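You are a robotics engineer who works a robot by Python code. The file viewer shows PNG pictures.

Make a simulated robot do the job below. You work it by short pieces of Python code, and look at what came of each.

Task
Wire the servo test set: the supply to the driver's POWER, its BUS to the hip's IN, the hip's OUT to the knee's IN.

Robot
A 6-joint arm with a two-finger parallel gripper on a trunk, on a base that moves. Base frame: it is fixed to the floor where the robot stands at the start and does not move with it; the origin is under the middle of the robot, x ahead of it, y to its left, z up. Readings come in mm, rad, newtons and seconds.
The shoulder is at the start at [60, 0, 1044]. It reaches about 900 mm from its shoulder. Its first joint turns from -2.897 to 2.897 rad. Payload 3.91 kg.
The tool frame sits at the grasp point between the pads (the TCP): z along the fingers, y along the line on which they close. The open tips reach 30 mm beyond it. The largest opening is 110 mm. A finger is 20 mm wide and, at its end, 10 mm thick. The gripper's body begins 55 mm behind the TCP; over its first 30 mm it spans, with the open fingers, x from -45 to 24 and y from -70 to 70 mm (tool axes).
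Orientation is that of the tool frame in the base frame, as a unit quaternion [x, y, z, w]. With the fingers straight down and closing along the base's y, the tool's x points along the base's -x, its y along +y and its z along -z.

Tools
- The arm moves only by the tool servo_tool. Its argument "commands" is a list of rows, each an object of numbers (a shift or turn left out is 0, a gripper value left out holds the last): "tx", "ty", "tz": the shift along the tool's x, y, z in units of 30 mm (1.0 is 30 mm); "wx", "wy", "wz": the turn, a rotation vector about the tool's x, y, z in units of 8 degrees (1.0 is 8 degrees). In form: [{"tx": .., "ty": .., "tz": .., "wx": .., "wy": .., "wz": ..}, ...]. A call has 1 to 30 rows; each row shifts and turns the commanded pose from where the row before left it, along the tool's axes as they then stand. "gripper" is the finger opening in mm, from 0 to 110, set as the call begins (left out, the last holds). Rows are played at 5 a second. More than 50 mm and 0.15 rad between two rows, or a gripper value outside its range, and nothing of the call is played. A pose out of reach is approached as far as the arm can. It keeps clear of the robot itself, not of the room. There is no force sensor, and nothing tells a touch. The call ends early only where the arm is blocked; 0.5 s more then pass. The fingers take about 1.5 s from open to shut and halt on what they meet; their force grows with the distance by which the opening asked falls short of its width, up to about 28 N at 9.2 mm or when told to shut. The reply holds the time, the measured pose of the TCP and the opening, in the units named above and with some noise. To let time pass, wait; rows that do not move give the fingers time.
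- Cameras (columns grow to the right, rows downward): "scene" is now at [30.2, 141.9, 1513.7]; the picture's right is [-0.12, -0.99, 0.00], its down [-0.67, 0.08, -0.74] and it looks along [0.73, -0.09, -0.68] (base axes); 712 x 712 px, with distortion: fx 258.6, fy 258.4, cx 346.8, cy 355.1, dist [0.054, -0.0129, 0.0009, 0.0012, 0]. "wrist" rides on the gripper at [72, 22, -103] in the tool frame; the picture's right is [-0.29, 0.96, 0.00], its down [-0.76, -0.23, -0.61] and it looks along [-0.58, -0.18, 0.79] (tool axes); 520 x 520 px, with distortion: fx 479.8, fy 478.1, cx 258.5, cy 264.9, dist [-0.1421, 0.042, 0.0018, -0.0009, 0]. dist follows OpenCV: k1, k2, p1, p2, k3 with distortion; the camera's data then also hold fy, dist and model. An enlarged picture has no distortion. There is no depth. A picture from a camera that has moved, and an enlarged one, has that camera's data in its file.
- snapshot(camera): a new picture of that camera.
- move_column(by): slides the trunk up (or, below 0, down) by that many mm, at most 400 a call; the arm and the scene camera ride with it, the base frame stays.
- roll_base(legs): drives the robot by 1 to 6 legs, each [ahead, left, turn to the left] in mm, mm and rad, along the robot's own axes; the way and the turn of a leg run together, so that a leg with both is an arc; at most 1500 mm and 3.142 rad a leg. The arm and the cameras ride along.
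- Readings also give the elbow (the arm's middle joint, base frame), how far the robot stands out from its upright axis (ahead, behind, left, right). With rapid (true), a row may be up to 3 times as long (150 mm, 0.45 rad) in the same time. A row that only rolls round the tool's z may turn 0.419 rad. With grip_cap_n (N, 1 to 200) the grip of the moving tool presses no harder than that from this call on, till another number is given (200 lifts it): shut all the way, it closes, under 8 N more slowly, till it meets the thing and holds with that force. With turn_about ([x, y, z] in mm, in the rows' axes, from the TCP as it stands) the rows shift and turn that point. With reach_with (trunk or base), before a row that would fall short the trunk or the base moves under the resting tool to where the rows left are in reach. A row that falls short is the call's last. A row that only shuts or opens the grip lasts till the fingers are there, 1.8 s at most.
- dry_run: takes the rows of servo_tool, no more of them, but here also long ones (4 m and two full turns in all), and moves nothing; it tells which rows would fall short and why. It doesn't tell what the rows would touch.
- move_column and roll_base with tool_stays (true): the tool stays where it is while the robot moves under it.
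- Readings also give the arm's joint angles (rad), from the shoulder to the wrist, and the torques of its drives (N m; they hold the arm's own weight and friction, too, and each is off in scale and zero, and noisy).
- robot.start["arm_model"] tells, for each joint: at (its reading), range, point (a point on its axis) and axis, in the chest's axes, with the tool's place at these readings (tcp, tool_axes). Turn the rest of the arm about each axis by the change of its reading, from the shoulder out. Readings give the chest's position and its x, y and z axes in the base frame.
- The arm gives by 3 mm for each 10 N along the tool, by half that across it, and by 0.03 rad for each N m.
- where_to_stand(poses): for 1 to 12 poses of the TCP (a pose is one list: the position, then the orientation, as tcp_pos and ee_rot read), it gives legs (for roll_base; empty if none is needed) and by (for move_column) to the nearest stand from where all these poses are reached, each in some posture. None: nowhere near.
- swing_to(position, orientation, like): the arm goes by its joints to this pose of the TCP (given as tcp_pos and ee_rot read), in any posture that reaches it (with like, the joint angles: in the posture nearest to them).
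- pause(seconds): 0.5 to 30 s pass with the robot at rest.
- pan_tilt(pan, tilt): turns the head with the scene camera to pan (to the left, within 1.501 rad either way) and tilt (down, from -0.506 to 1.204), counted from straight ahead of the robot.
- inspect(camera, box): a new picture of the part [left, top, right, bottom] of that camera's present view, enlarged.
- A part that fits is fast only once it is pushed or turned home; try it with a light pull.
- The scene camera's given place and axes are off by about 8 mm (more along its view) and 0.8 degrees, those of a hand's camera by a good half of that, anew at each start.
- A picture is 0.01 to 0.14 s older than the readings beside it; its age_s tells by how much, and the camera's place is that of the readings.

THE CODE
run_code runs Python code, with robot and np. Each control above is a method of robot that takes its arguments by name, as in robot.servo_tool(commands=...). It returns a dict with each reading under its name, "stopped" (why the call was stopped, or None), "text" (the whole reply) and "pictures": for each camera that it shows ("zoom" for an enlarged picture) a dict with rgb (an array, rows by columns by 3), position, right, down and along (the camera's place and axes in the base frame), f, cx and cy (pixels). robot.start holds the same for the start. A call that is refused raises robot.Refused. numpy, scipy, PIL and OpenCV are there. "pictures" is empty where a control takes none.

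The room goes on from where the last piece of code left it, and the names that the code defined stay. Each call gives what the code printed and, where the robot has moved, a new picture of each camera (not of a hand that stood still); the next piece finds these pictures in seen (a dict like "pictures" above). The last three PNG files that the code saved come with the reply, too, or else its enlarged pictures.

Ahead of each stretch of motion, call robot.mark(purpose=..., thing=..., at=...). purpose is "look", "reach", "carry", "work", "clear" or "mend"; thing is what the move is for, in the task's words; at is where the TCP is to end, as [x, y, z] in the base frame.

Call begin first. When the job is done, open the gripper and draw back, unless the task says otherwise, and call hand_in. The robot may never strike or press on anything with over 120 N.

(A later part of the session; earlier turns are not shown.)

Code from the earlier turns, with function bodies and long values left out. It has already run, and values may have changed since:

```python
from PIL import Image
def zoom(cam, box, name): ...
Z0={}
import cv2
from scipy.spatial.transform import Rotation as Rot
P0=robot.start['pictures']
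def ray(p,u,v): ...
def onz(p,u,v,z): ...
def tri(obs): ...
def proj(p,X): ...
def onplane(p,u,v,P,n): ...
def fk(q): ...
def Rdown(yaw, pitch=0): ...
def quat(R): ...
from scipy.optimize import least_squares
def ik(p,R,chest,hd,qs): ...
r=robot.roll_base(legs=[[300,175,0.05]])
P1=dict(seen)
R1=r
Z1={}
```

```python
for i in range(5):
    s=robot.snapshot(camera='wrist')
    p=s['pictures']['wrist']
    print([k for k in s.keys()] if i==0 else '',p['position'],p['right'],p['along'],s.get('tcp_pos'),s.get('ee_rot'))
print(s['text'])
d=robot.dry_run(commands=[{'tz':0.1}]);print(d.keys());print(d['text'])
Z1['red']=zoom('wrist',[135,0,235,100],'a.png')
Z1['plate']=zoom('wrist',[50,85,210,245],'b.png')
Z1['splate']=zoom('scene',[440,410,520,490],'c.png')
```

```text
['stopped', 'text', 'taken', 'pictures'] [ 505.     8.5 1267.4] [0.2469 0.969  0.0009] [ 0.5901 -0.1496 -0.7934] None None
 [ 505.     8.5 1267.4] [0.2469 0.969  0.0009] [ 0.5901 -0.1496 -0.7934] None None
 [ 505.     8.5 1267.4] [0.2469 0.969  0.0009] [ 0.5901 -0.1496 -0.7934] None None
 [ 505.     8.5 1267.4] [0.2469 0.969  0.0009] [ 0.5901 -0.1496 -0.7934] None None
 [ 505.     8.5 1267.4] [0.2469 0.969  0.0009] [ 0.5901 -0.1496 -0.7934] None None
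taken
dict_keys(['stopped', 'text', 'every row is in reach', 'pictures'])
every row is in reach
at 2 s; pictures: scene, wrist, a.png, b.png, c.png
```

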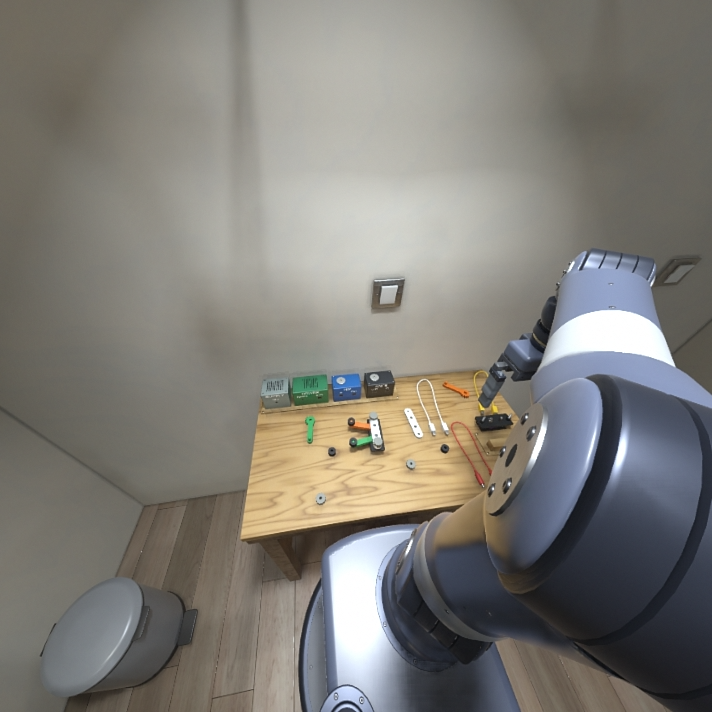

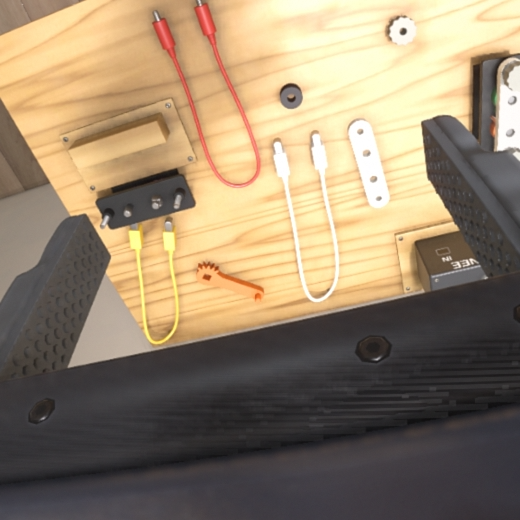

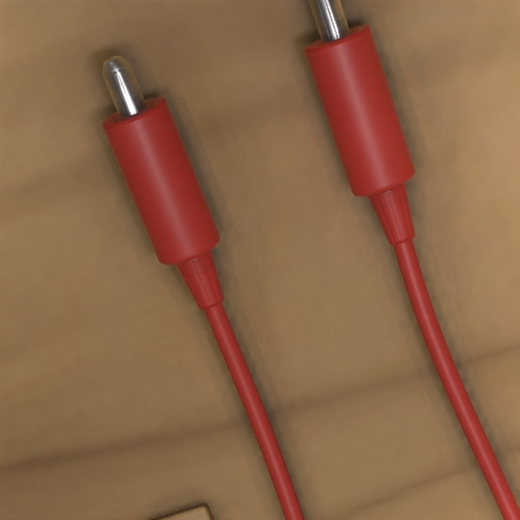

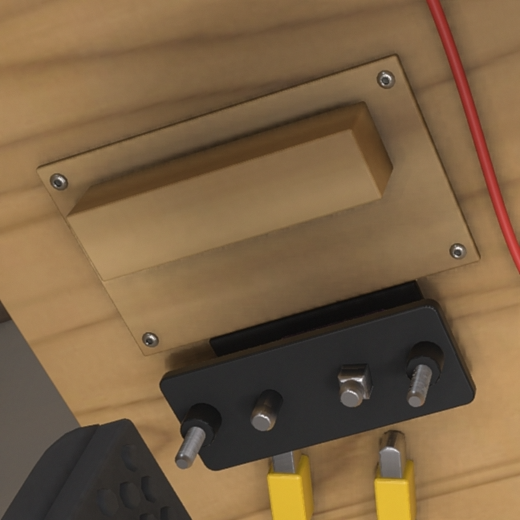

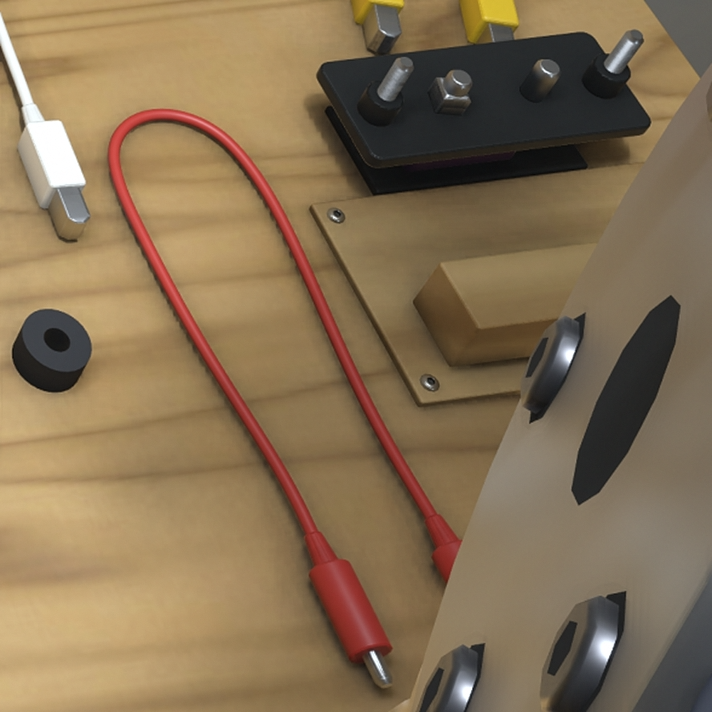

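```python
OBS=[]  # (name, cam, frame, pic, u, v)
def add(cam,frame,pic,**kw):
    for n,(u,v) in kw.items(): OBS.append((n,cam,frame,pic,u,v))
add('s','s0',Z0['d'],pBL=(29,142),pBR=(320,104),pFR=(382,218),pFL=(78,260),corner=(636,456))
add('w','w0',Z0['w2'],pFR=(282,404),corner=(57,185)); add('w','w0',Z0['w'],pFL=(113,449))
add('w','w1',Z1['plate'],pFR=(59,182),pFL=(386,79),pBL=(458,251),pBR=(150,339))
add('s','s1',Z1['splate'],pBL=(336,215),pFL=(429,382))
add('s','s0',Z0['b'],bFR=(682,432),bBR=(654,303),kFR=(613,272),kFL=(394,295),kBL=(386,222),kBR=(599,201),hFL=(78,330),hFR=(303,306),hBL=(80,254),hBR=(299,232),hin=(146,413),hout=(267,401),kout=(454,379),kin=(572,367))
add('s','s1',Z1['sbx'],bFR=(668,451),kFR=(626,300),kFL=(397,323),kBL=(371,227),kBR=(592,205),hFL=(67,357),hFR=(302,333),hBL=(53,258),hBR=(280,236),hin=(124,436),hout=(249,424),kout=(446,403),kin=(567,391))
add('w','w1',Z1['kn'],bFR=(55,157),bBR=(91,404),kFR=(236,361),kin=(269,218))
add('s','s0',Z0['a'],sFL=(37,333),sFR=(251,311),sBL=(66,235),sBR=(272,214),dFL=(333,314),dFR=(628,283),dBL=(350,217),dBR=(634,188),bFL=(61,521),sup=(178,425),pow=(423,398),bus=(585,381))
add('s','s1',Z1['sbx2'],sFL=(46,388),sFR=(266,366),sBL=(62,261),sBR=(272,242),dFL=(347,368),dFR=(651,338),dBL=(349,244),dBR=(638,217),bFL=(48,561),sup=(177,472),pow=(428,446),bus=(592,429))
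LEVEL=[['pBL','pBR','pFR','pFL'],['bFR','bBR','bFL'],['kFR','kFL','kBL','kBR'],['hFL','hFR','hBL','hBR'],['sFL','sFR','sBL','sBR'],['dFL','dFR','dBL','dBR']]
def camR(p):
    R=np.c_[p['right'],p['down'],p['along']];U,_,V=np.linalg.svd(R);return U@V
def corr(p,m,e=None):
    R=camR(p);q=dict(p)
    pos=np.array(p['position'])+R@m[:3];R2=R@Rot.from_rotvec(m[3:]).as_matrix()
    if e is not None:
        pos=pos+e[:3];R2=Rot.from_rotvec(e[3:]).as_matrix()@R2
    q['position']=pos;q['right'],q['down'],q['along']=R2.T
    return q
CAL={'s':np.zeros(6),'w':np.zeros(6)};FE={};PTS={}
def bundle(sp=0.7,sr=0.0015,verbose=True):
    global CAL,FE,PTS
    names=sorted({o[0] for o in OBS});names=[n for n in names if len({o[2] for o in OBS if o[0]==n})>1]
    obs=[o for o in OBS if o[0] in names]
    frames=sorted({o[2] for o in obs})
    X0=[tri([(corr(o[3],CAL[o[1]]),o[4],o[5]) for o in obs if o[0]==n])[0] for n in names]
    x0=np.r_[CAL['s'],CAL['w'],np.zeros(6*len(frames)),np.ravel(X0)]
    fi={f:i for i,f in enumerate(frames)};ni={n:i for i,n in enumerate(names)}
    # camera-frame rays
    D=[];R0=[];T0=[]
    for n,c,f,p,u,v in obs:
        R=camR(p);o,d=ray(p,u,v);d=R.T@d;D.append(d[:2]/d[2]);R0.append(R);T0.append(np.array(p['position']))
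    D=np.array(D);R0=np.array(R0);T0=np.array(T0)
    ci=np.array([0 if o[1]=='s' else 1 for o in obs]);F=np.array([fi[o[2]] for o in obs]);N=np.array([ni[o[0]] for o in obs]);W=np.array([min(o[3]['f'],2900)/1.0 for o in obs])
    def un(x): return x[:12].reshape(2,6),x[12:12+6*len(frames)].reshape(-1,6),x[12+6*len(frames):].reshape(-1,3)
    def res(x):
        M,E,X=un(x)
        T=T0+np.einsum('nij,nj->ni',R0,M[ci,:3])+E[F,:3]
        R=Rot.from_rotvec(E[:,3:]).as_matrix()[F]@R0@Rot.from_rotvec(M[:,3:]).as_matrix()[ci]
        Y=np.einsum('nji,nj->ni',R,X[N]-T)
        r=((Y[:,:2]/Y[:,2:]-D)*W[:,None]).ravel()
        lv=[]
        for g in LEVEL:
            g=[ni[k] for k in g if k in ni]
            if len(g)>1: lv+=list((X[g,2]-X[g,2].mean())/0.2)
        return np.r_[r,M[0]/[5,5,8,.009,.009,.009],M[1]/[3,3,4,.005,.005,.005],(E/np.r_[[sp]*3,[sr]*3]).ravel(),lv]
    s=least_squares(res,x0,x_scale='jac',loss='soft_l1',f_scale=2)
    M,E,X=un(s.x);CAL={'s':M[0],'w':M[1]};FE={f:E[fi[f]] for f in frames};PTS={n:X[ni[n]] for n in names}
    rr=s.fun[:2*len(obs)].reshape(-1,2)
    if verbose:
        print('rms px',np.sqrt((rr**2).mean()));print(CAL)
        print('sd',np.sqrt(np.diag(np.linalg.inv(s.jac.T@s.jac)))[:12])
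        for f in frames: print(f,FE[f])
        for o,e in zip(obs,rr):
            if np.abs(e).max()>2.5: print('bad',o[0],o[2],e)
bundle()
for n,X in PTS.items(): print(n,X.round(1))
```

```text
rms px 0.25570485447366403
{'s': array([  0.6807,   1.5748, -12.3257,   0.0003,   0.0136,   0.006 ]), 'w': array([ 0.5366,  0.7368,  2.2332, -0.0005,  0.0003, -0.0017])}
sd [3.1813 3.473  4.2077 0.0037 0.0031 0.0029 2.7048 2.7438 3.9581 0.0041
 0.0032 0.0029]
s0 [ 0.0223 -0.053  -0.009  -0.0003  0.0001  0.0001]
s1 [-0.1014  0.0445  0.0372  0.0002 -0.0001 -0.0005]
w0 [ 0.0494  0.046   0.0928  0.0004 -0.0006 -0.0003]
w1 [ 0.0295 -0.0375 -0.1212 -0.0005  0.0005  0.0005]
bBR [938.3  98.5 800.4]
bFL [836.8 552.6 800.5]
bFR [856.5  94.5 800.5]
bus [852.4 363.8 832.1]
corner [ 530.2 -286.5  792.3]
dBL [910.9 445.2 870.4]
dBR [915.1 344.1 870.4]
dFL [854.7 442.6 870.4]
dFR [858.8 341.4 870.4]
hBL [905.7 313.5 870.9]
hBR [909.2 232.4 870.9]
hFL [859.8 311.3 870.9]
hFR [863.4 230.5 870.9]
hin [853.2 292.7 834.7]
hout [855.6 248.6 833.7]
kBL [910.5 199.6 871.3]
kBR [914.1 118.5 871.3]
kFL [864.9 197.3 871.3]
kFR [868.1 116.4 871.3]
kin [860.3 134.7 834.1]
kout [857.  178.9 835.8]
pBL [ 699.5 -114.9  797.7]
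pBR [ 704.7 -232.6  797.7]
pFL [ 638.1 -117.5  797.7]
pFR [ 643.6 -235.6  797.7]
pow [848.5 419.8 833.9]
sBL [906.5 542.1 875.6]
sBR [909.2 470.9 875.6]
sFL [850.5 539.5 875.6]
sFR [853.4 468.5 875.6]
sup [845.2 504.  833.6]
at 2 s; pictures: none, as the robot has not moved
```

```python
def cw(p,fr=None): return corr(p,CAL['w'],FE.get(fr))
def cs(p,fr=None): return corr(p,CAL['s'],FE.get(fr))
print(tri([(cw(Z0['w']),156,195),(cs(Z0['c']),637,584),(cw(Z1['red']),114,60)]))
print(tri([(cw(Z0['w']),312,145),(cs(Z0['c']),504,609),(cs(Z1['splate']),386,684)]))
zr=800
for nm,(u,v) in dict(Rtip=(114,58),Rfront=(135,112),Rrear=(191,256),Lfront=(338,37),Lrear=(385,188)).items(): print(nm,onz(cw(Z1['red']),u,v,zr).round(1))
import pickle
LOG=[]
CMD={'p':np.array([577.0,-9.5,1165.5]),'R':Rdown(0.046)}
LAST={}
def rows_from(poses):
    p,R=CMD['p'].copy(),CMD['R'].copy();rows=[]
    for p2,R2 in poses:
        t=R.T@(np.array(p2)-p)/30;w=np.degrees(Rot.from_matrix(R.T@R2).as_rotvec())/8
        rows.append({k:float(v) for k,v in zip(['tx','ty','tz','wx','wy','wz'],np.r_[t,w])})
        p,R=np.array(p2,float),R2
    return rows
def ease(n):
    # trapezoid-like profile, n steps
    k=np.arange(n)+0.5;ra=max(1.0,min(3.0,n/3))
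    v=np.minimum(1,np.minimum(k,n-k)/ra+0.1);s=np.cumsum(v);return s/s[-1]
def pose_of(v):
    # v = x,y,z,yaw,pitch,roll
    R=Rdown(v[3],v[4] if len(v)>4 else 0)
    if len(v)>5: R=R@Rot.from_rotvec([v[5],0,0]).as_matrix()
    return np.array(v[:3],float),R
CUR=np.array([577.0,-9.5,1165.5,0.046,0,0])
from scipy.interpolate import PchipInterpolator
def plan(way,step=40,rstep=0.135,nmin=1):
    W=np.array([CUR]+[np.r_[w,np.zeros(6-len(w))] for w in way],float)
    d=np.diff(W,axis=0);L=np.maximum(np.linalg.norm(d[:,:3],axis=1)/step,np.linalg.norm(d[:,3:],axis=1)/rstep)+1e-6
    s=np.r_[0,np.cumsum(L)];f=PchipInterpolator(s,W,axis=0)
    ss=np.linspace(0,s[-1],600);D=f(ss);d=np.diff(D,axis=0)
    c=np.r_[0,np.cumsum(np.maximum(np.linalg.norm(d[:,:3],axis=1)/step,np.linalg.norm(d[:,3:],axis=1)/rstep)+1e-9)]
    n=max(nmin,int(np.ceil(c[-1])))
    while np.diff(np.r_[0,ease(n)]).max()*c[-1]>1.0001: n+=1
    return f(np.interp(ease(n)*c[-1],c,ss))
def play(V,gripper=None,dry=False,**kw):
    global CUR,LAST
    if dry:
        return robot.dry_run(commands=rows_from([pose_of(v) for v in V[np.unique(np.linspace(0,len(V)-1,min(30,len(V))).astype(int))]]))['text']
    for i in range(0,len(V),30):
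        Vi=V[i:i+30];ps=[pose_of(v) for v in Vi]
        a=dict(commands=rows_from(ps),**kw)
        if gripper is not None: a['gripper']=gripper
        r=robot.servo_tool(**a)
        CUR=np.array(Vi[-1]);CMD['p'],CMD['R']=ps[-1];LAST=r;LOG.append((CUR.copy(),r))
        er=Rot.from_matrix(Rot.from_quat(r['ee_rot']).as_matrix()@CMD['R'].T).as_rotvec()
        print('rows',len(Vi),'t',r['time_s'],'stop',r['stopped'],'cmd',CUR.round(3),'err',(np.array(r['tcp_pos'])-CMD['p']).round(1),er.round(3),'grip',r['gripper_width'],'chest',r['chest position'][2])
        if r['stopped']: print(r['text']);break
    return r
def go(way,gripper=None,step=40,rstep=0.135,nmin=1,dry=False,**kw): return play(plan(way,step,rstep,nmin),gripper,dry,**kw)
```

```text
(array([549.9779, -98.1033, 801.177 ]), [0.34, 0.24, 0.11])
(array([547.6357, -57.8567, 799.5134]), [0.78, 0.17, 0.62])
Rtip [549.9 -98.3 800. ]
Rfront [559.2 -97.9 800. ]
Rrear [585.4 -96.7 800. ]
Lfront [556.8 -57.  800. ]
Lrear [583.1 -56.3 800. ]
at 2 s; pictures: none, as the robot has not moved
```

```python
V=plan([[575,-97,915,-3.096]],rstep=0.14)
print(len(V),play(V,dry=True))
robot.mark(purpose='reach',thing='red power lead, first plug',at=[575,-97,825])
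r=play(V,gripper=34)
print(r['text'])
```

```text
25 every row is in reach
rows 25 t 7.8 stop None cmd [575.    -97.    915.     -3.096   0.      0.   ] err [1.  1.1 0.1] [-0.004  0.002 -0.002] grip 33.6 chest 1043.9
time_s: 7.8
tcp_pos: [576.0, -95.9, 915.1]
ee_rot: [1.0, 0.022, -0.001, 0.002]
gripper_width: 33.6
joint angles: [0.944, 0.489, 0.0, 1.873, -0.007, 0.778, 2.204]
joint torques: [-0.63, -12.03, 0.09, -5.5, 0.03, -0.1, 0.08]
elbow: [442.3, 72.5, 1380.0]
joints allow a turn about the tool's z of: [0.698, -5.061]
trunk travel left (down, up): [-484.0, 106.0]
robot x, y, heading: [291.0, 185.3, 0.047]
stands out: [370.0, 296.0, 296.0, 351.0]
chest position: [293.0, 182.4, 1043.9]
chest axes: [[0.9989, 0.0458, -0.0002], [-0.0458, 0.9989, 0.0002], [0.0002, -0.0002, 1.0]]
head pan, tilt: [-0.122, 0.744]
at 8 s; pictures: scene, wrist
```

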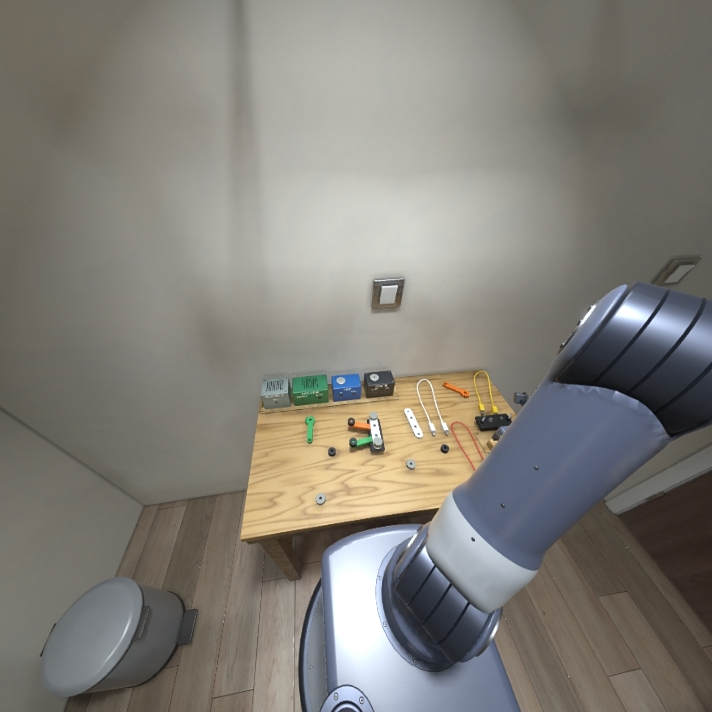

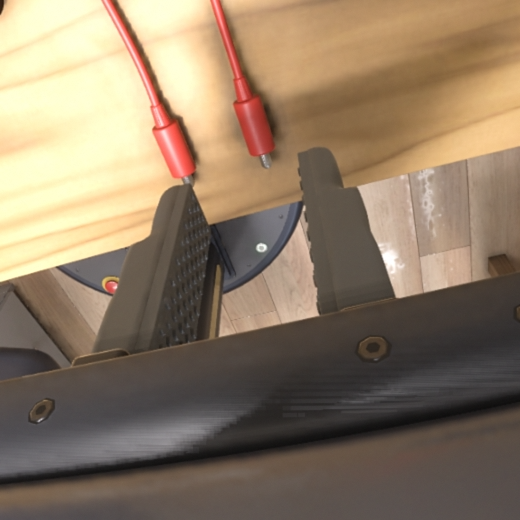

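```python
P2=dict(seen);Z2={}
Z2['red']=zoom('wrist',[140,60,300,220],'a.png')
Z2['f']=zoom('wrist',[140,110,380,350],'b.png')
Z2['red1']=zoom('wrist',[205,65,315,175],'c.png')
print(P2['wrist']['position'],P2['wrist']['right'],P2['wrist']['along'])
```

```text
[ 651.8 -115.8 1018.8] [-0.2491 -0.9685  0.0048] [-0.5899  0.1477 -0.7938]
at 8 s; pictures: a.png, b.png, c.png
```

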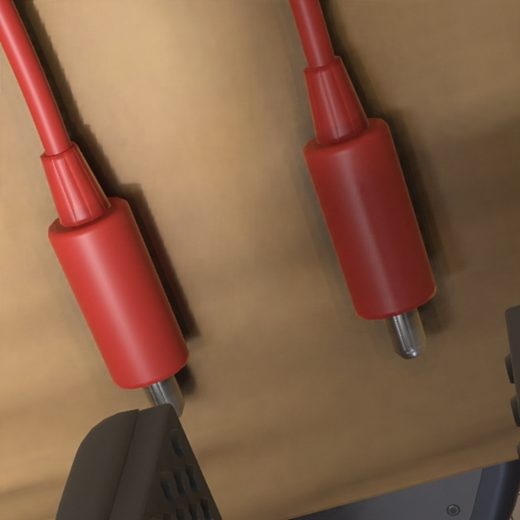

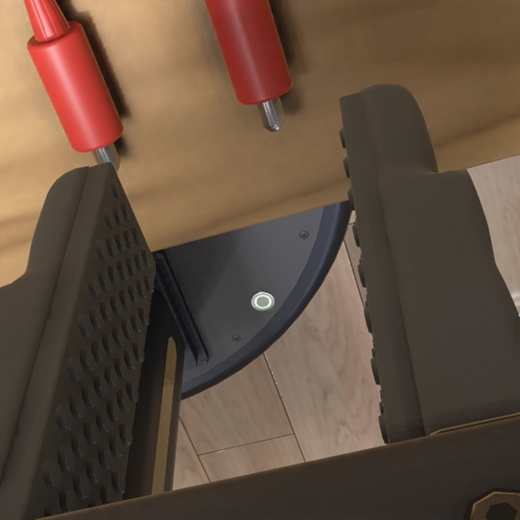

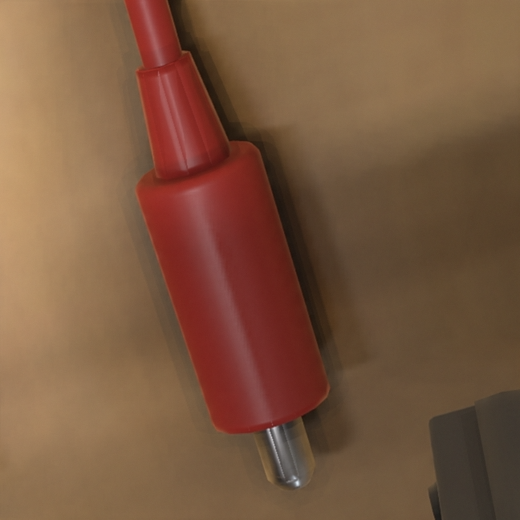

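```python
add('w','w2',Z2['red'],rRs=(323,63),rLs=(59,150),rRt=(410,346))
add('w','w1',Z1['red'],rRs=(211,303),rLs=(401,240),rRt=(117,69))
add('w','w0',Z0['w'],rRs=(175,321),rLs=(327,284),rRt=(157,204))
add('s','s0',Z0['c'],rRs=(590,470),rLs=(463,487),rRt=(634,577))
add('s','s1',Z1['splate'],rLs=(315,535),rRs=(435,518))
bundle()
for n in ['rRs','rLs','rRt','corner','pFL','bFR','sup','pow','bus','hin','hout','kin','sFL']: print(n,PTS[n].round(1))
def draw(p,pts,name,lines=(),scale=1):
    im=np.ascontiguousarray(p['rgb']).copy()
    if scale!=1: im=cv2.resize(im,None,fx=scale,fy=scale,interpolation=cv2.INTER_CUBIC)
    f=lambda X:tuple(int(round(((c+0.5)*scale-0.5)*16)) for c in proj(p,X))
    for X in pts: cv2.circle(im,f(X),32,(0,255,0),-1,cv2.LINE_AA,4)
    for L in lines:
        for a,b in zip(L[:-1],L[1:]): cv2.line(im,f(a),f(b),(0,255,255),1,cv2.LINE_AA,4)
    Image.fromarray(im).save(name)
tp=np.array(r['tcp_pos']);tR=Rot.from_quat(r['ee_rot']).as_matrix()
T=lambda x,y,z: tp+tR@np.array([x,y,z])
w=17
draw(cw(Z2['f']),[],'a.png',[[T(10,s*w,-20),T(10,s*w,30),T(-10,s*w,30),T(-10,s*w,-20)] for s in (1,-1)]+[[T(10,s*w,30),T(10,s*(w+10),30)] for s in (1,-1)],scale=1.5)
```

```text
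rms px 0.3164437222966455
{'s': array([  0.7166,   0.867 , -11.5285,   0.0001,   0.0131,   0.0051]), 'w': array([ 1.564 ,  0.1663,  1.7302, -0.0021,  0.0007, -0.002 ])}
sd [2.0347 3.1591 3.103  0.0034 0.0028 0.0027 1.0184 2.0848 2.8204 0.0035
 0.0025 0.0027]
s0 [ 0.2037 -0.0487 -0.1007 -0.0002 -0.0002  0.0002]
s1 [-0.2737  0.0304  0.1371  0.0001  0.0003 -0.0005]
w0 [ 0.1579  0.2533  0.3258  0.0008 -0.0013 -0.0002]
w1 [-0.0888 -0.2094  0.1456 -0.001   0.0008  0.0005]
w2 [-0.0013 -0.0239 -0.533  -0.0001 -0.0002 -0.    ]
rRs [594.  -95.  802.7]
rLs [592.  -55.1 803.6]
rRt [551.  -96.8 805.9]
corner [ 529.6 -284.4  795.4]
pFL [ 637.7 -116.2  800.2]
bFR [855.7  95.2 802.2]
sup [843.8 503.5 835.3]
pow [847.3 419.6 835.6]
bus [851.2 363.8 833.9]
hin [852.2 292.9 836.4]
hout [854.6 248.9 835.4]
kin [859.5 135.3 835.8]
sFL [849.  538.9 877.3]
at 8 s; pictures: a.png
```

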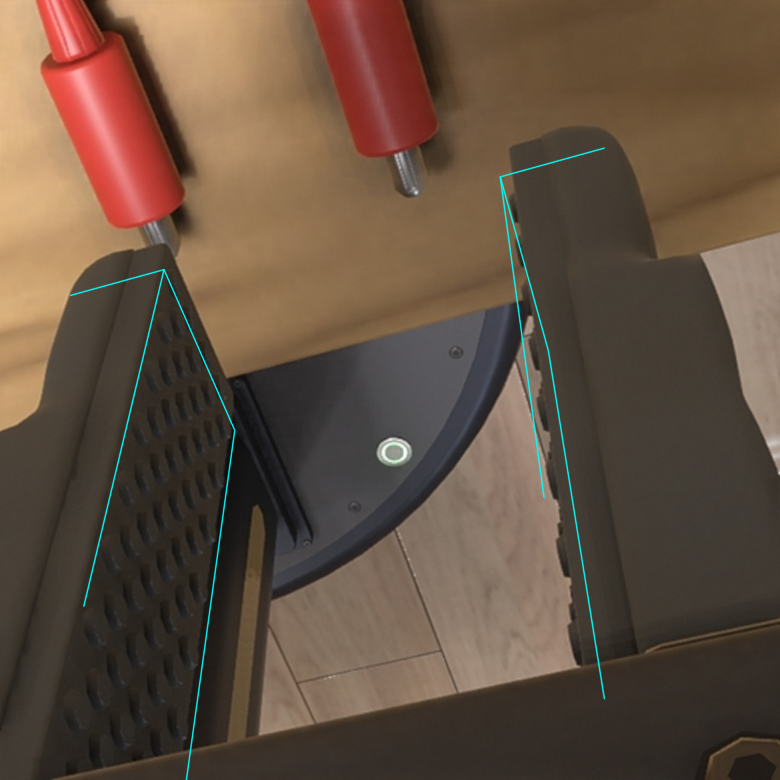

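```python
def crop(p,box,s,name,gamma=1.0,grid=10):
    l,t,rr,b=box
    im=p['rgb'][t:b,l:rr].astype(np.float32)/255
    im=(np.clip(im,0,1)**gamma*255).astype(np.uint8)
    im=cv2.resize(im,None,fx=s,fy=s,interpolation=cv2.INTER_CUBIC)
    if name: Image.fromarray(im).save(name)
    return im
w0=P1['wrist'];w2=P2['wrist']
im=np.vstack([np.hstack([crop(w0,(50,195,130,275),6,None,.6),crop(w0,(400,100,480,180),6,None,.6)]),np.hstack([crop(w2,(150,165,230,245),6,None,.6),crop(w2,(280,130,360,210),6,None,.6)])])
Image.fromarray(im).save('a.png')
```

```text
at 8 s; pictures: a.png
```

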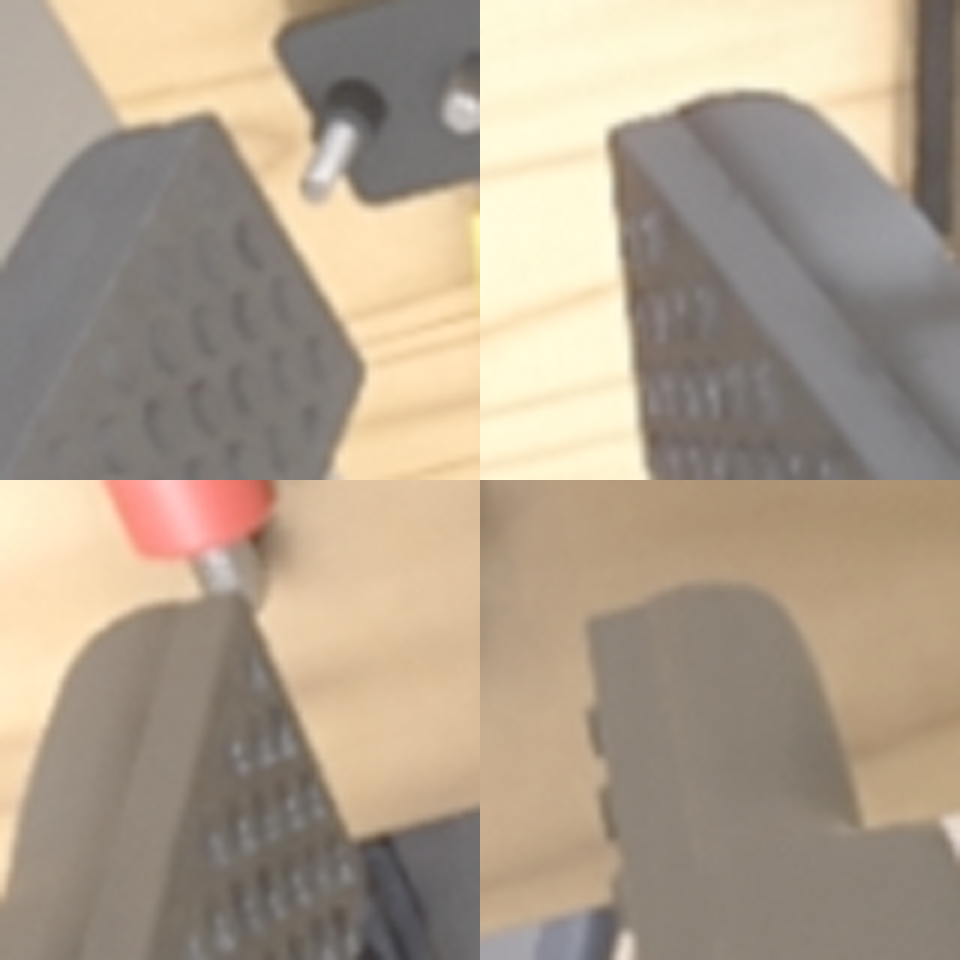

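```python
def uc(box,s,x,y): return box[0]+(x+0.5)/s-0.5, box[1]+(y+0.5)/s-0.5
cL110=uc((50,195),6,215,114);cR110=uc((400,100),6,609-480,131);cL34=uc((150,165),6,243,592-480);cR34=uc((280,130),6,587-480,619-480)
fL110=uc((50,195),6,365,374)
# camera axes in the tool frame (mean of readings)
Rc=[Rot.from_quat(x['ee_rot']).as_matrix().T@camR(p) for x,p in [(robot.start,P0['wrist']),(R1,P1['wrist']),(r,P2['wrist'])]]
for m in Rc: print(m.T.round(4).tolist())
RCT=Rot.from_matrix(np.array(Rc)).mean().as_matrix()
def toolcam(p,pos=(72,22,-103),R=None):
    q=dict(p);q['position']=np.array(pos,float);q['right'],q['down'],q['along']=(RCT if R is None else R).T;return q
def fres(x):
    q=toolcam(w0,x[:3],RCT@Rot.from_rotvec(x[4:7]).as_matrix());g=x[3]
    return np.r_[proj(q,[10,-55-g,30])-cL110,proj(q,[10,55+g,30])-cR110,proj(q,[10,-17-g,30])-cL34,proj(q,[10,17+g,30])-cR34,proj(q,[-10,-55-g,30])-fL110,(x[4:7]-CAL['w'][3:])/0.004*0.3]
s=least_squares(fres,[72,22,-103,0,0,0,0]);print(s.x,s.fun)
print('bundle mount',np.array([72,22,-103])+RCT@CAL['w'][:3])
```

```text
[[-0.287, 0.9579, -0.0013], [-0.761, -0.2289, -0.6071], [-0.5818, -0.1732, 0.7946]]
[[-0.2893, 0.9572, -0.0014], [-0.7581, -0.23, -0.6102], [-0.5845, -0.1754, 0.7922]]
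[[-0.2914, 0.9566, -0.0005], [-0.7598, -0.2318, -0.6074], [-0.5812, -0.1767, 0.7944]]
[  72.8039   23.5878 -105.7864    0.7102   -0.0056    0.0031   -0.0022] [-0.6451 -0.8737 -0.2326  0.1227 -0.5821 -0.6519  0.3622  0.3402  1.1722
  1.1158 -0.2622  0.1788 -0.012 ]
bundle mount [  70.4134   23.1559 -101.7295]
at 8 s; pictures: none, as the robot has not moved
```

```python
def fit_mount():
    global MP,MR
    MR=RCT@Rot.from_rotvec(CAL['w'][3:]).as_matrix()
    def fr(x):
        q=toolcam(w0,x[:3],MR);g=x[3]
        return np.r_[proj(q,[10,-55-g,30])-cL110,proj(q,[10,55+g,30])-cR110,proj(q,[10,-17-g,30])-cL34,proj(q,[10,17+g,30])-cR34]
    s=least_squares(fr,[72,22,-103,0]);MP=s.x[:3];print('mount',s.x,s.fun.round(1))
fit_mount()
def vtcp(pc):
    R=camR(pc)@MR.T
    return np.array(pc['position'])-R@MP,R
vp,vR=vtcp(cw(P2['wrist'],'w2'));print('vision tcp',vp,'cmd',CUR[:3],vR.round(4))
q=cw(Z2['red1'],'w2')
for n,(u,v) in dict(rearL=(137,187),rearR=(259,148),frontL=(215,427),frontR=(329,392),pinL=(263,470),pinR=(313,455),tip=(296,489),sr=(165,61)).items(): print(n,onz(q,u,v,803.3).round(1))
```

```text
mount [  72.1834   23.6788 -105.6452    0.5675] [-0.2 -0.5 -0.   0.2 -0.  -0.4  0.3  0.6]
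vision tcp [577.0981 -96.794  911.3189] cmd [575. -97. 915.] [[ 0.9991  0.0416 -0.0005]
 [ 0.0416 -0.9991 -0.0038]
 [-0.0007  0.0037 -1.    ]]
rearL [583.3 -89.1 803.3]
rearR [ 583.9 -101.7  803.3]
frontL [556.7 -90.  803.3]
frontR [ 557.6 -102.6  803.3]
pinL [550.7 -93.7 803.3]
pinR [551.  -99.3 803.3]
tip [547.6 -96.6 803.3]
sr [594.1 -95.  803.3]
at 8 s; pictures: none, as the robot has not moved
```

```python
r=go([[571,-96,843,-3.099]],step=30)
P3={'wrist':robot.snapshot(camera='wrist')['pictures']['wrist']}
Z3={}
Z3['red']=zoom('wrist',[170,100,340,270],'a.png')
Z3['redL']=zoom('wrist',[30,100,200,270],'b.png')
print(P3['wrist']['position'])
```

```text
rows 4 t 9.0 stop None cmd [571.    -96.    843.     -3.099   0.      0.   ] err [ 1.3  0.8 -1.3] [-0.004  0.002  0.003] grip 33.6 chest 1043.9
[ 647.2 -115.3  944.1]
at 9 s; pictures: scene, wrist, a.png, b.png
```

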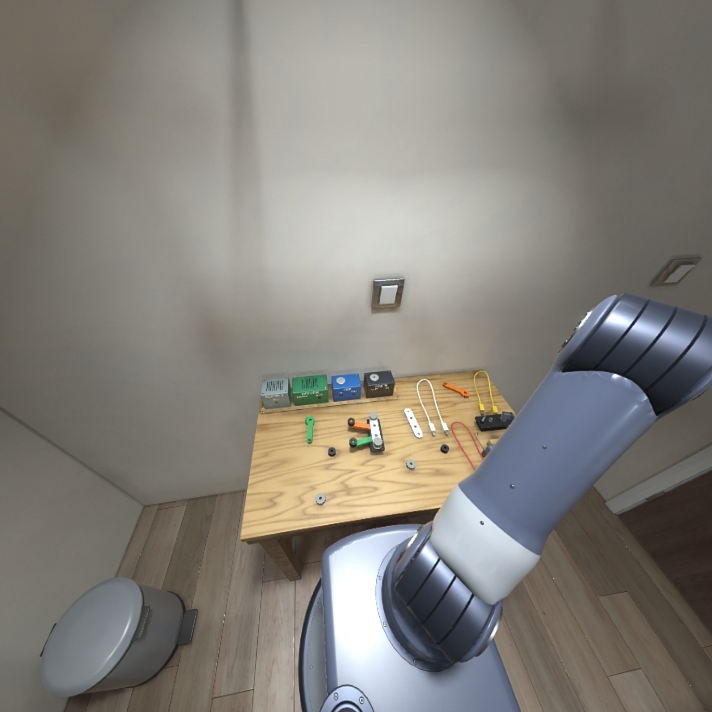

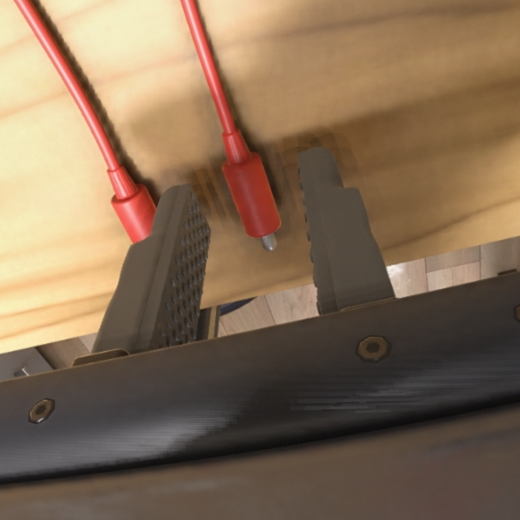

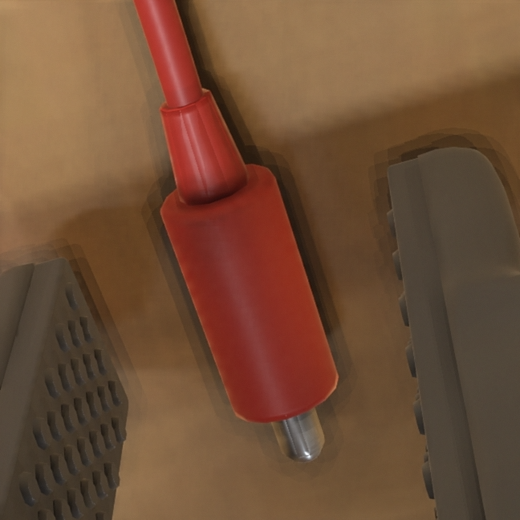

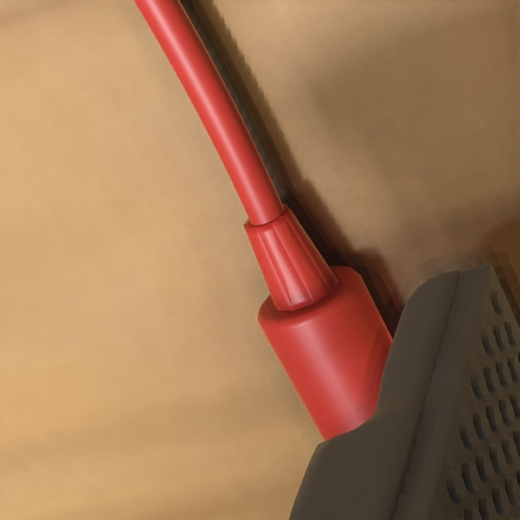

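```python
add('w','w3',Z3['red'],rRs=(186,99),rRt=(302,443))
add('w','w3',Z3['redL'],rLs=(266,214))
bundle(sp=1.0,sr=0.002);fit_mount()
for n in ['rRs','rLs','rRt','corner','pFL','bFR','sup']: print(n,PTS[n].round(1))
q=cw(Z3['red'],'w3');vp,vR=vtcp(q);print('vtcp',vp,CUR[:3])
for z in (801,803,805):
    o={n:onz(q,u,v,z) for n,(u,v) in dict(rearL=(161,208),rearR=(273,170),frontL=(236,414),frontR=(338,382),pinL=(280,445),pinR=(324,431)).items()}
    print(z,(o['rearL']+o['rearR'])/2,(o['frontL']+o['frontR'])/2,o['rearL'][1]-o['rearR'][1],o['frontL'][1]-o['frontR'][1],o['pinL'][1]-o['pinR'][1])
```

```text
rms px 0.3202612543303579
{'s': array([  0.8558,   1.2534, -11.8029,   0.0004,   0.0128,   0.0045]), 'w': array([ 1.7284,  0.0786,  1.395 , -0.0023,  0.0002, -0.0025])}
sd [2.2808 3.2226 3.3349 0.0037 0.0033 0.0031 1.0398 2.0966 2.8139 0.0036
 0.0028 0.0031]
s0 [ 0.2125 -0.1024 -0.0964 -0.0003 -0.0002  0.    ]
s1 [-0.3669  0.0696  0.1606  0.0001  0.0002 -0.0006]
w0 [ 0.1051  0.2917  0.3523  0.0007 -0.0013 -0.0004]
w1 [ 0.0276 -0.1919  0.0861 -0.001   0.0009  0.0008]
w2 [-0.4623  0.0652 -1.2323 -0.0001 -0.0002 -0.0003]
w3 [ 0.4809 -0.1303  0.5748  0.0002  0.0001  0.0002]
mount [  72.1794   23.7735 -105.6228    0.5686] [-0.2 -0.6 -0.   0.3 -0.  -0.4  0.2  0.7]
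rRs [593.8 -95.  802.9]
rLs [591.9 -55.2 803.6]
rRt [551.  -96.9 805.8]
corner [ 529.7 -284.6  795.4]
pFL [ 637.6 -116.3  800.2]
bFR [855.5  95.3 802.2]
sup [843.4 503.7 835.3]
vtcp [572.9801 -96.473  838.1296] [571. -96. 843.]
801 [582.5102 -95.0396 801.    ] [554.5184 -95.9506 801.    ] 12.877423166618527 12.877750252870399 5.674933970756001
803 [583.4057 -95.3459 803.    ] [555.8064 -96.2441 803.    ] 12.69684283765909 12.697165337174752 5.595354273016568
805 [584.3012 -95.6522 805.    ] [557.0945 -96.5377 805.    ] 12.51626250869964 12.516580421479134 5.515774575277135
at 9 s; pictures: none, as the robot has not moved
```

```python
r=go([[570.3,-95.5,834,-3.105]],step=10)
r=robot.servo_tool(commands=[{}],gripper=0);print(r['text'])
P4={'wrist':robot.snapshot(camera='wrist')['pictures']['wrist']}
Z4={'red':zoom('wrist',[170,110,340,280],'a.png')}
```

```text
rows 1 t 9.5 stop None cmd [570.3   -95.5   834.     -3.105   0.      0.   ] err [ 1.4  0.2 -2.3] [-0.006  0.004 -0.001] grip 33.6 chest 1043.9
time_s: 10.3
tcp_pos: [571.8, -94.0, 832.9]
ee_rot: [1.0, 0.018, -0.002, 0.002]
gripper_width: 11.7
joint angles: [0.951, 0.695, 0.0, 1.911, -0.009, 0.534, 2.208]
joint torques: [-0.19, -14.58, 0.23, -3.52, 0.1, 0.03, 0.13]
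elbow: [481.1, 21.1, 1340.4]
joints allow a turn about the tool's z of: [0.698, -5.236]
trunk travel left (down, up): [-484.0, 106.0]
robot x, y, heading: [291.0, 185.3, 0.047]
stands out: [366.0, 296.0, 296.0, 349.0]
chest position: [293.1, 182.3, 1043.9]
chest axes: [[0.9989, 0.0458, -0.0003], [-0.0458, 0.9989, 0.0003], [0.0003, -0.0003, 1.0]]
head pan, tilt: [-0.122, 0.744]
at 10 s; pictures: scene, wrist, a.png
```

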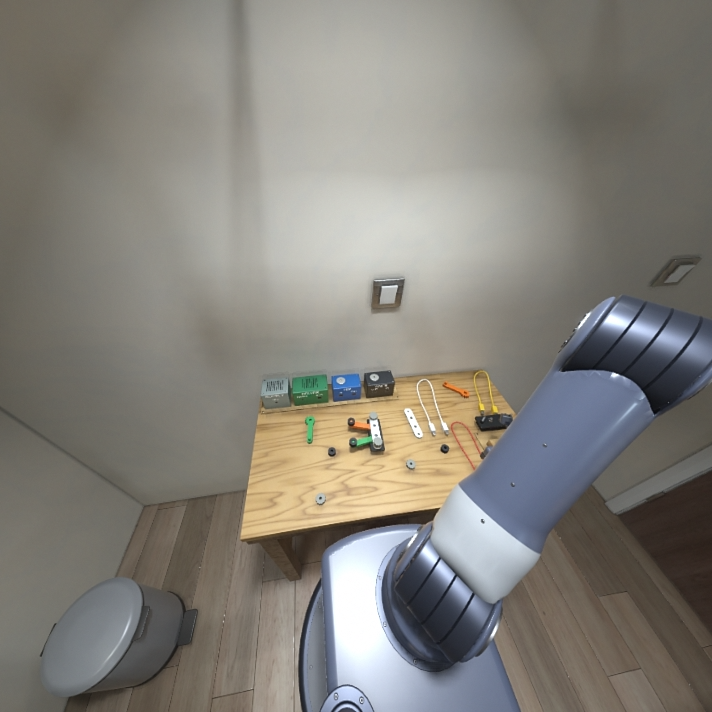

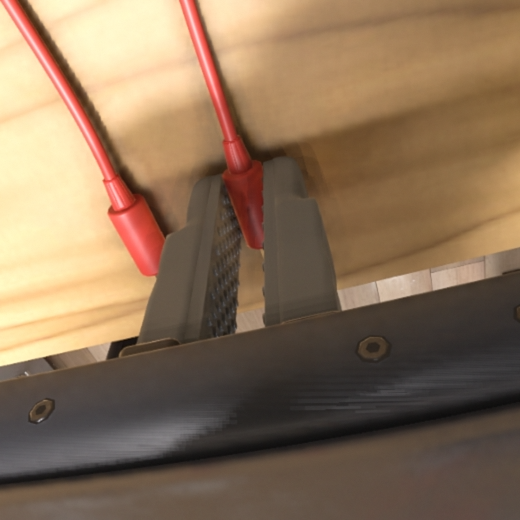

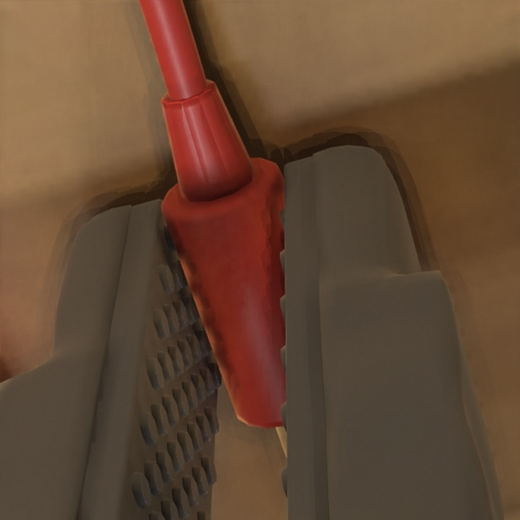

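```python
q=toolcam(Z4['red'],MP,MR)
print('strain relief end in tool',onplane(q,190,90,np.zeros(3),np.array([0,1.,0])), 'at z24',onz(q,190,90,24), onz(q,190,90,25.5))
vp,vR=vtcp(cw(Z4['red']));print(vp,vR.T@(PTS['rRs']-vp))
robot.mark(purpose='carry',thing='red power lead to the supply',at=[820,504,862])
r=go([[572,-93,900,-3.105],[600,-50,1215,-3.0]],step=40)
```

```text
strain relief end in tool [20.6258  0.     29.5544] at z24 [22.7441  0.9768 24.    ] [22.172  0.713 25.5  ]
[571.5267 -95.1414 830.0226] [22.2902  0.5937 27.0667]
rows 13 t 13.4 stop None cmd [ 600.  -50. 1215.   -3.    0.    0.] err [ 1.   1.1 -2. ] [ 0.004  0.004 -0.006] grip 11.7 chest 1043.9
at 13 s; pictures: scene, wrist
```

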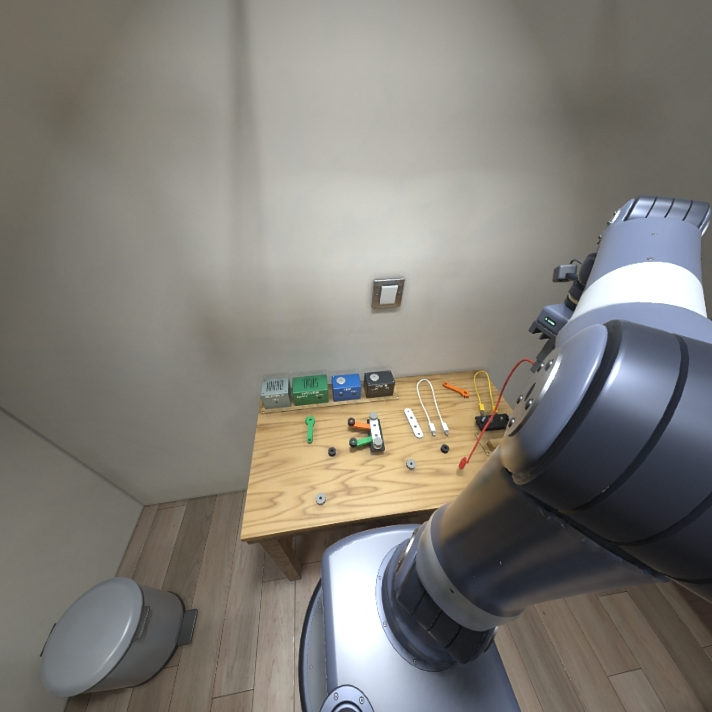

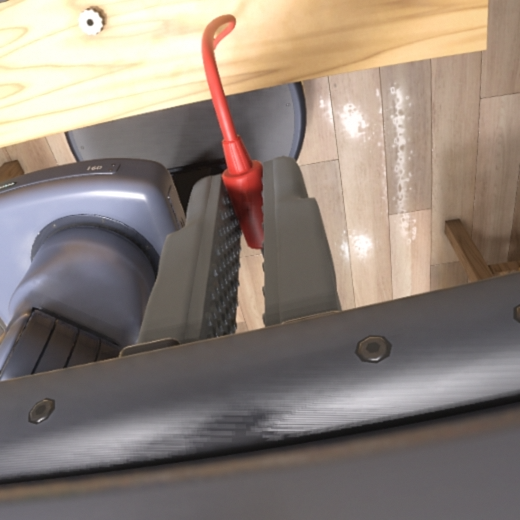

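```python
Z5={}
Z5['s']=zoom('scene',[420,345,560,485],'a.png')
Z5['w']=zoom('wrist',[170,0,290,120],'b.png')
Z5['p']=zoom('wrist',[170,110,340,280],'c.png')
```

```text
at 17 s; pictures: a.png, b.png, c.png
```

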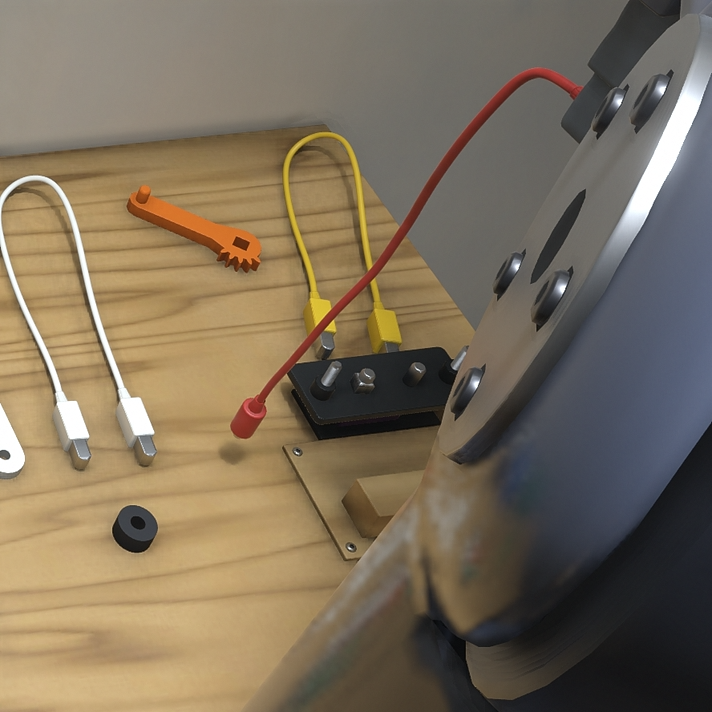

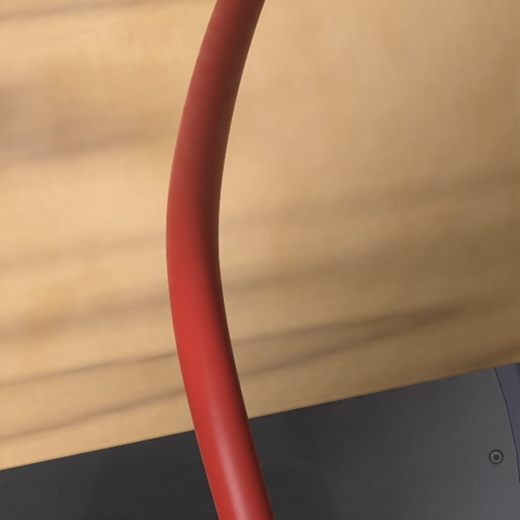

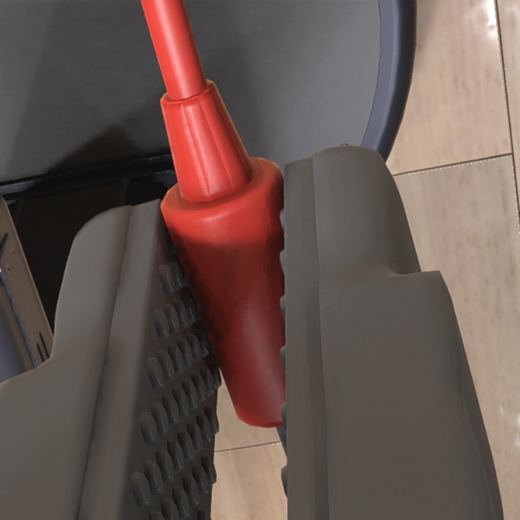

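```python
ZT=796.5
q=cs(Z5['s'])
for z in (800,820,840,860,880): print(z,onz(q,246,424,z).round())
print('shadow',onz(q,232,453,ZT))
def topview(p,x0,x1,y0,y1,z,s=2,grid=50):
    xs=x1-np.arange(int((x1-x0)*s))/s;ys=y1-np.arange(int((y1-y0)*s))/s
    X,Y=np.meshgrid(xs,ys,indexing='ij');P=np.stack([X,Y,np.full_like(X,z)],-1)
    return warp(p,P,grid and (xs,ys,grid))
def projN(p,P):
    D=P-np.array(p['position']);x=D@np.array(p['right']);y=D@np.array(p['down']);z=D@np.array(p['along']);x=x/z;y=y/z
    if p.get('dist') is not None:
        k1,k2,p1,p2,k3=p['dist'];r2=x*x+y*y;s=1+k1*r2+k2*r2**2
        x,y=x*s+2*p1*x*y+p2*(r2+2*x*x),y*s+p1*(r2+2*y*y)+2*p2*x*y
    return p['cx']+p['f']*x,p['cy']+p.get('fy',p['f'])*y
def warp(p,P,g=None):
    u,v=projN(p,P);im=cv2.remap(np.ascontiguousarray(p['rgb']),u.astype(np.float32),v.astype(np.float32),cv2.INTER_CUBIC)
    if g:
        xs,ys,gr=g
        for i,x in enumerate(xs):
            if abs(x/gr-round(x/gr))<1e-6: im[i]=im[i]*0.6;cv2.putText(im,'%d'%x,(2,i-2),0,0.4,(255,255,255))
        for j,y in enumerate(ys):
            if abs(y/gr-round(y/gr))<1e-6: im[:,j]=im[:,j]*0.6;cv2.putText(im,'%d'%y,(j+2,10),0,0.4,(255,255,255))
    return im
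Z5['L']=zoom('scene',[240,365,420,545],'b.png')
Image.fromarray(topview(cs(Z5['L']),480,920,60,600,ZT+3,2)).save('a.png')
```

```text
800 [721. -91. 800.]
820 [709. -79. 820.]
840 [698. -68. 840.]
860 [686. -56. 860.]
880 [675. -44. 880.]
shadow [704.1872 -75.7193 796.5   ]
at 20 s; pictures: b.png, a.png
```

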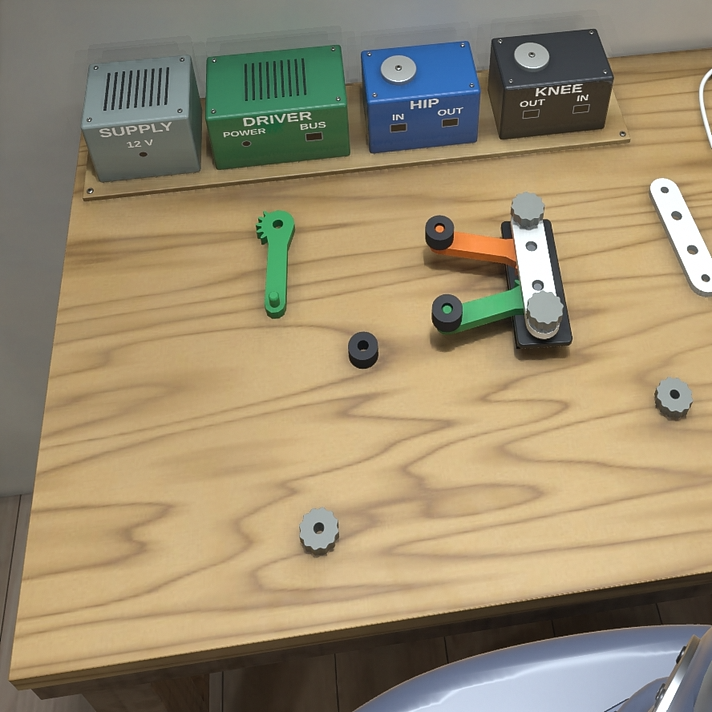

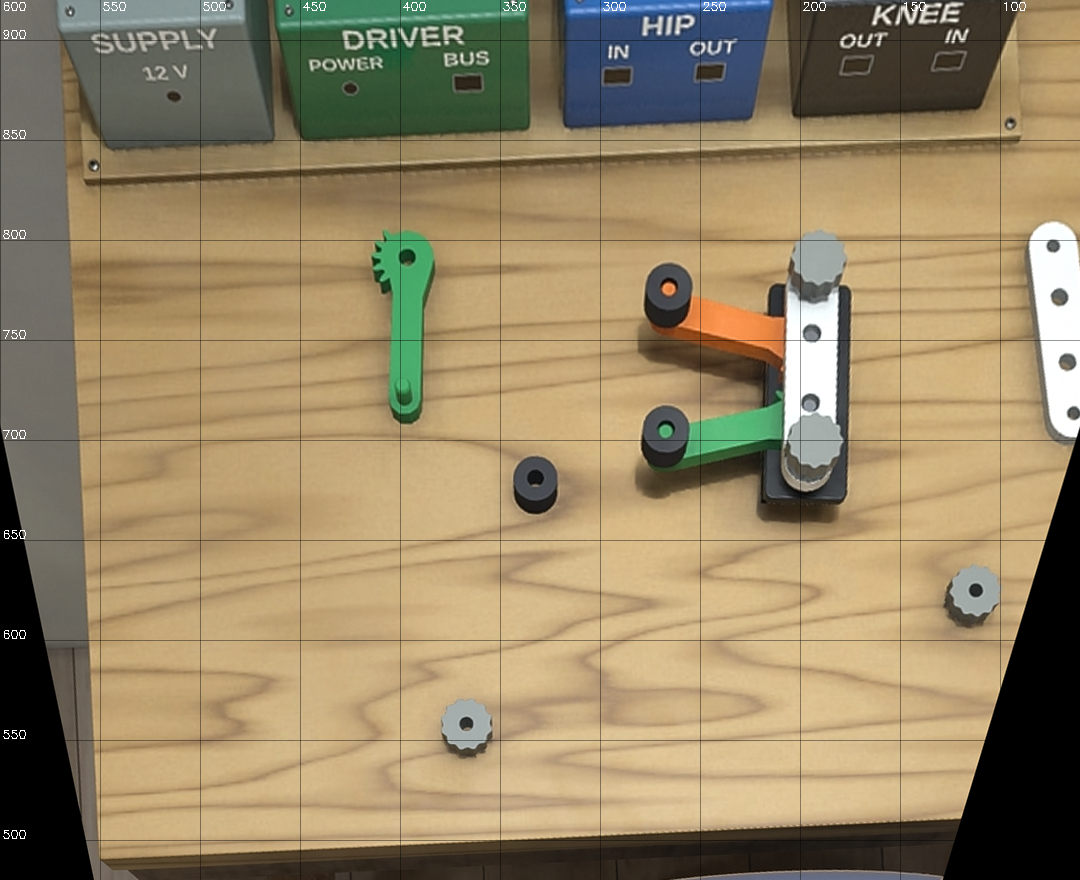

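```python
way=[[593,91,1240,-2.0],[660,279,1240,-0.9],[764,417,1215,-0.2],[826,453,1175,0.047]]
V=plan(way,step=36,rstep=0.125)
print(len(V),play(V,dry=True))
for v in V[::3]:
    q,e=ik(*pose_of(v),np.array([293,182.5,1044]),0.046,[0,0.3,0,1.3,0,1.4,0.5]);print(v[:4].round(2),q.round(2),round(e,1))
```

```text
28 every row is in reach
[ 599.35  -45.91 1216.19   -2.97] [ 0.8   0.08  0.    1.36 -0.    1.69  2.21] 0.0
[ 595.03   -5.48 1227.1    -2.66] [ 0.71  0.    0.    1.41 -0.    1.73  2.  ] 0.0
[ 593.19   45.81 1236.92   -2.3 ] [ 0.57 -0.08  0.    1.45 -0.    1.77  1.78] 0.0
[ 593.32  100.58 1240.     -1.94] [ 0.38 -0.14  0.    1.49 -0.    1.79  1.6 ] 0.0
[ 606.21  159.41 1240.     -1.58] [ 0.15 -0.14  0.    1.49 -0.    1.79  1.48] 0.0
[ 632.4   222.07 1240.     -1.21] [-0.09 -0.06  0.    1.43 -0.    1.78  1.35] 0.0
[ 664.47  287.9  1239.86   -0.85] [-0.27  0.06  0.    1.31 -0.    1.77  1.17] 0.0
[ 712.08  361.87 1230.87   -0.49] [-0.41  0.26  0.    1.13 -0.    1.76  0.95] 0.0
[ 779.08  428.06 1207.8    -0.13] [-0.47  0.52  0.    0.85 -0.    1.77  0.65] 0.0
[ 826.    453.   1175.      0.05] [-0.47  0.69  0.    0.69 -0.    1.77  0.47] 0.0
at 20 s; pictures: scene, wrist
```

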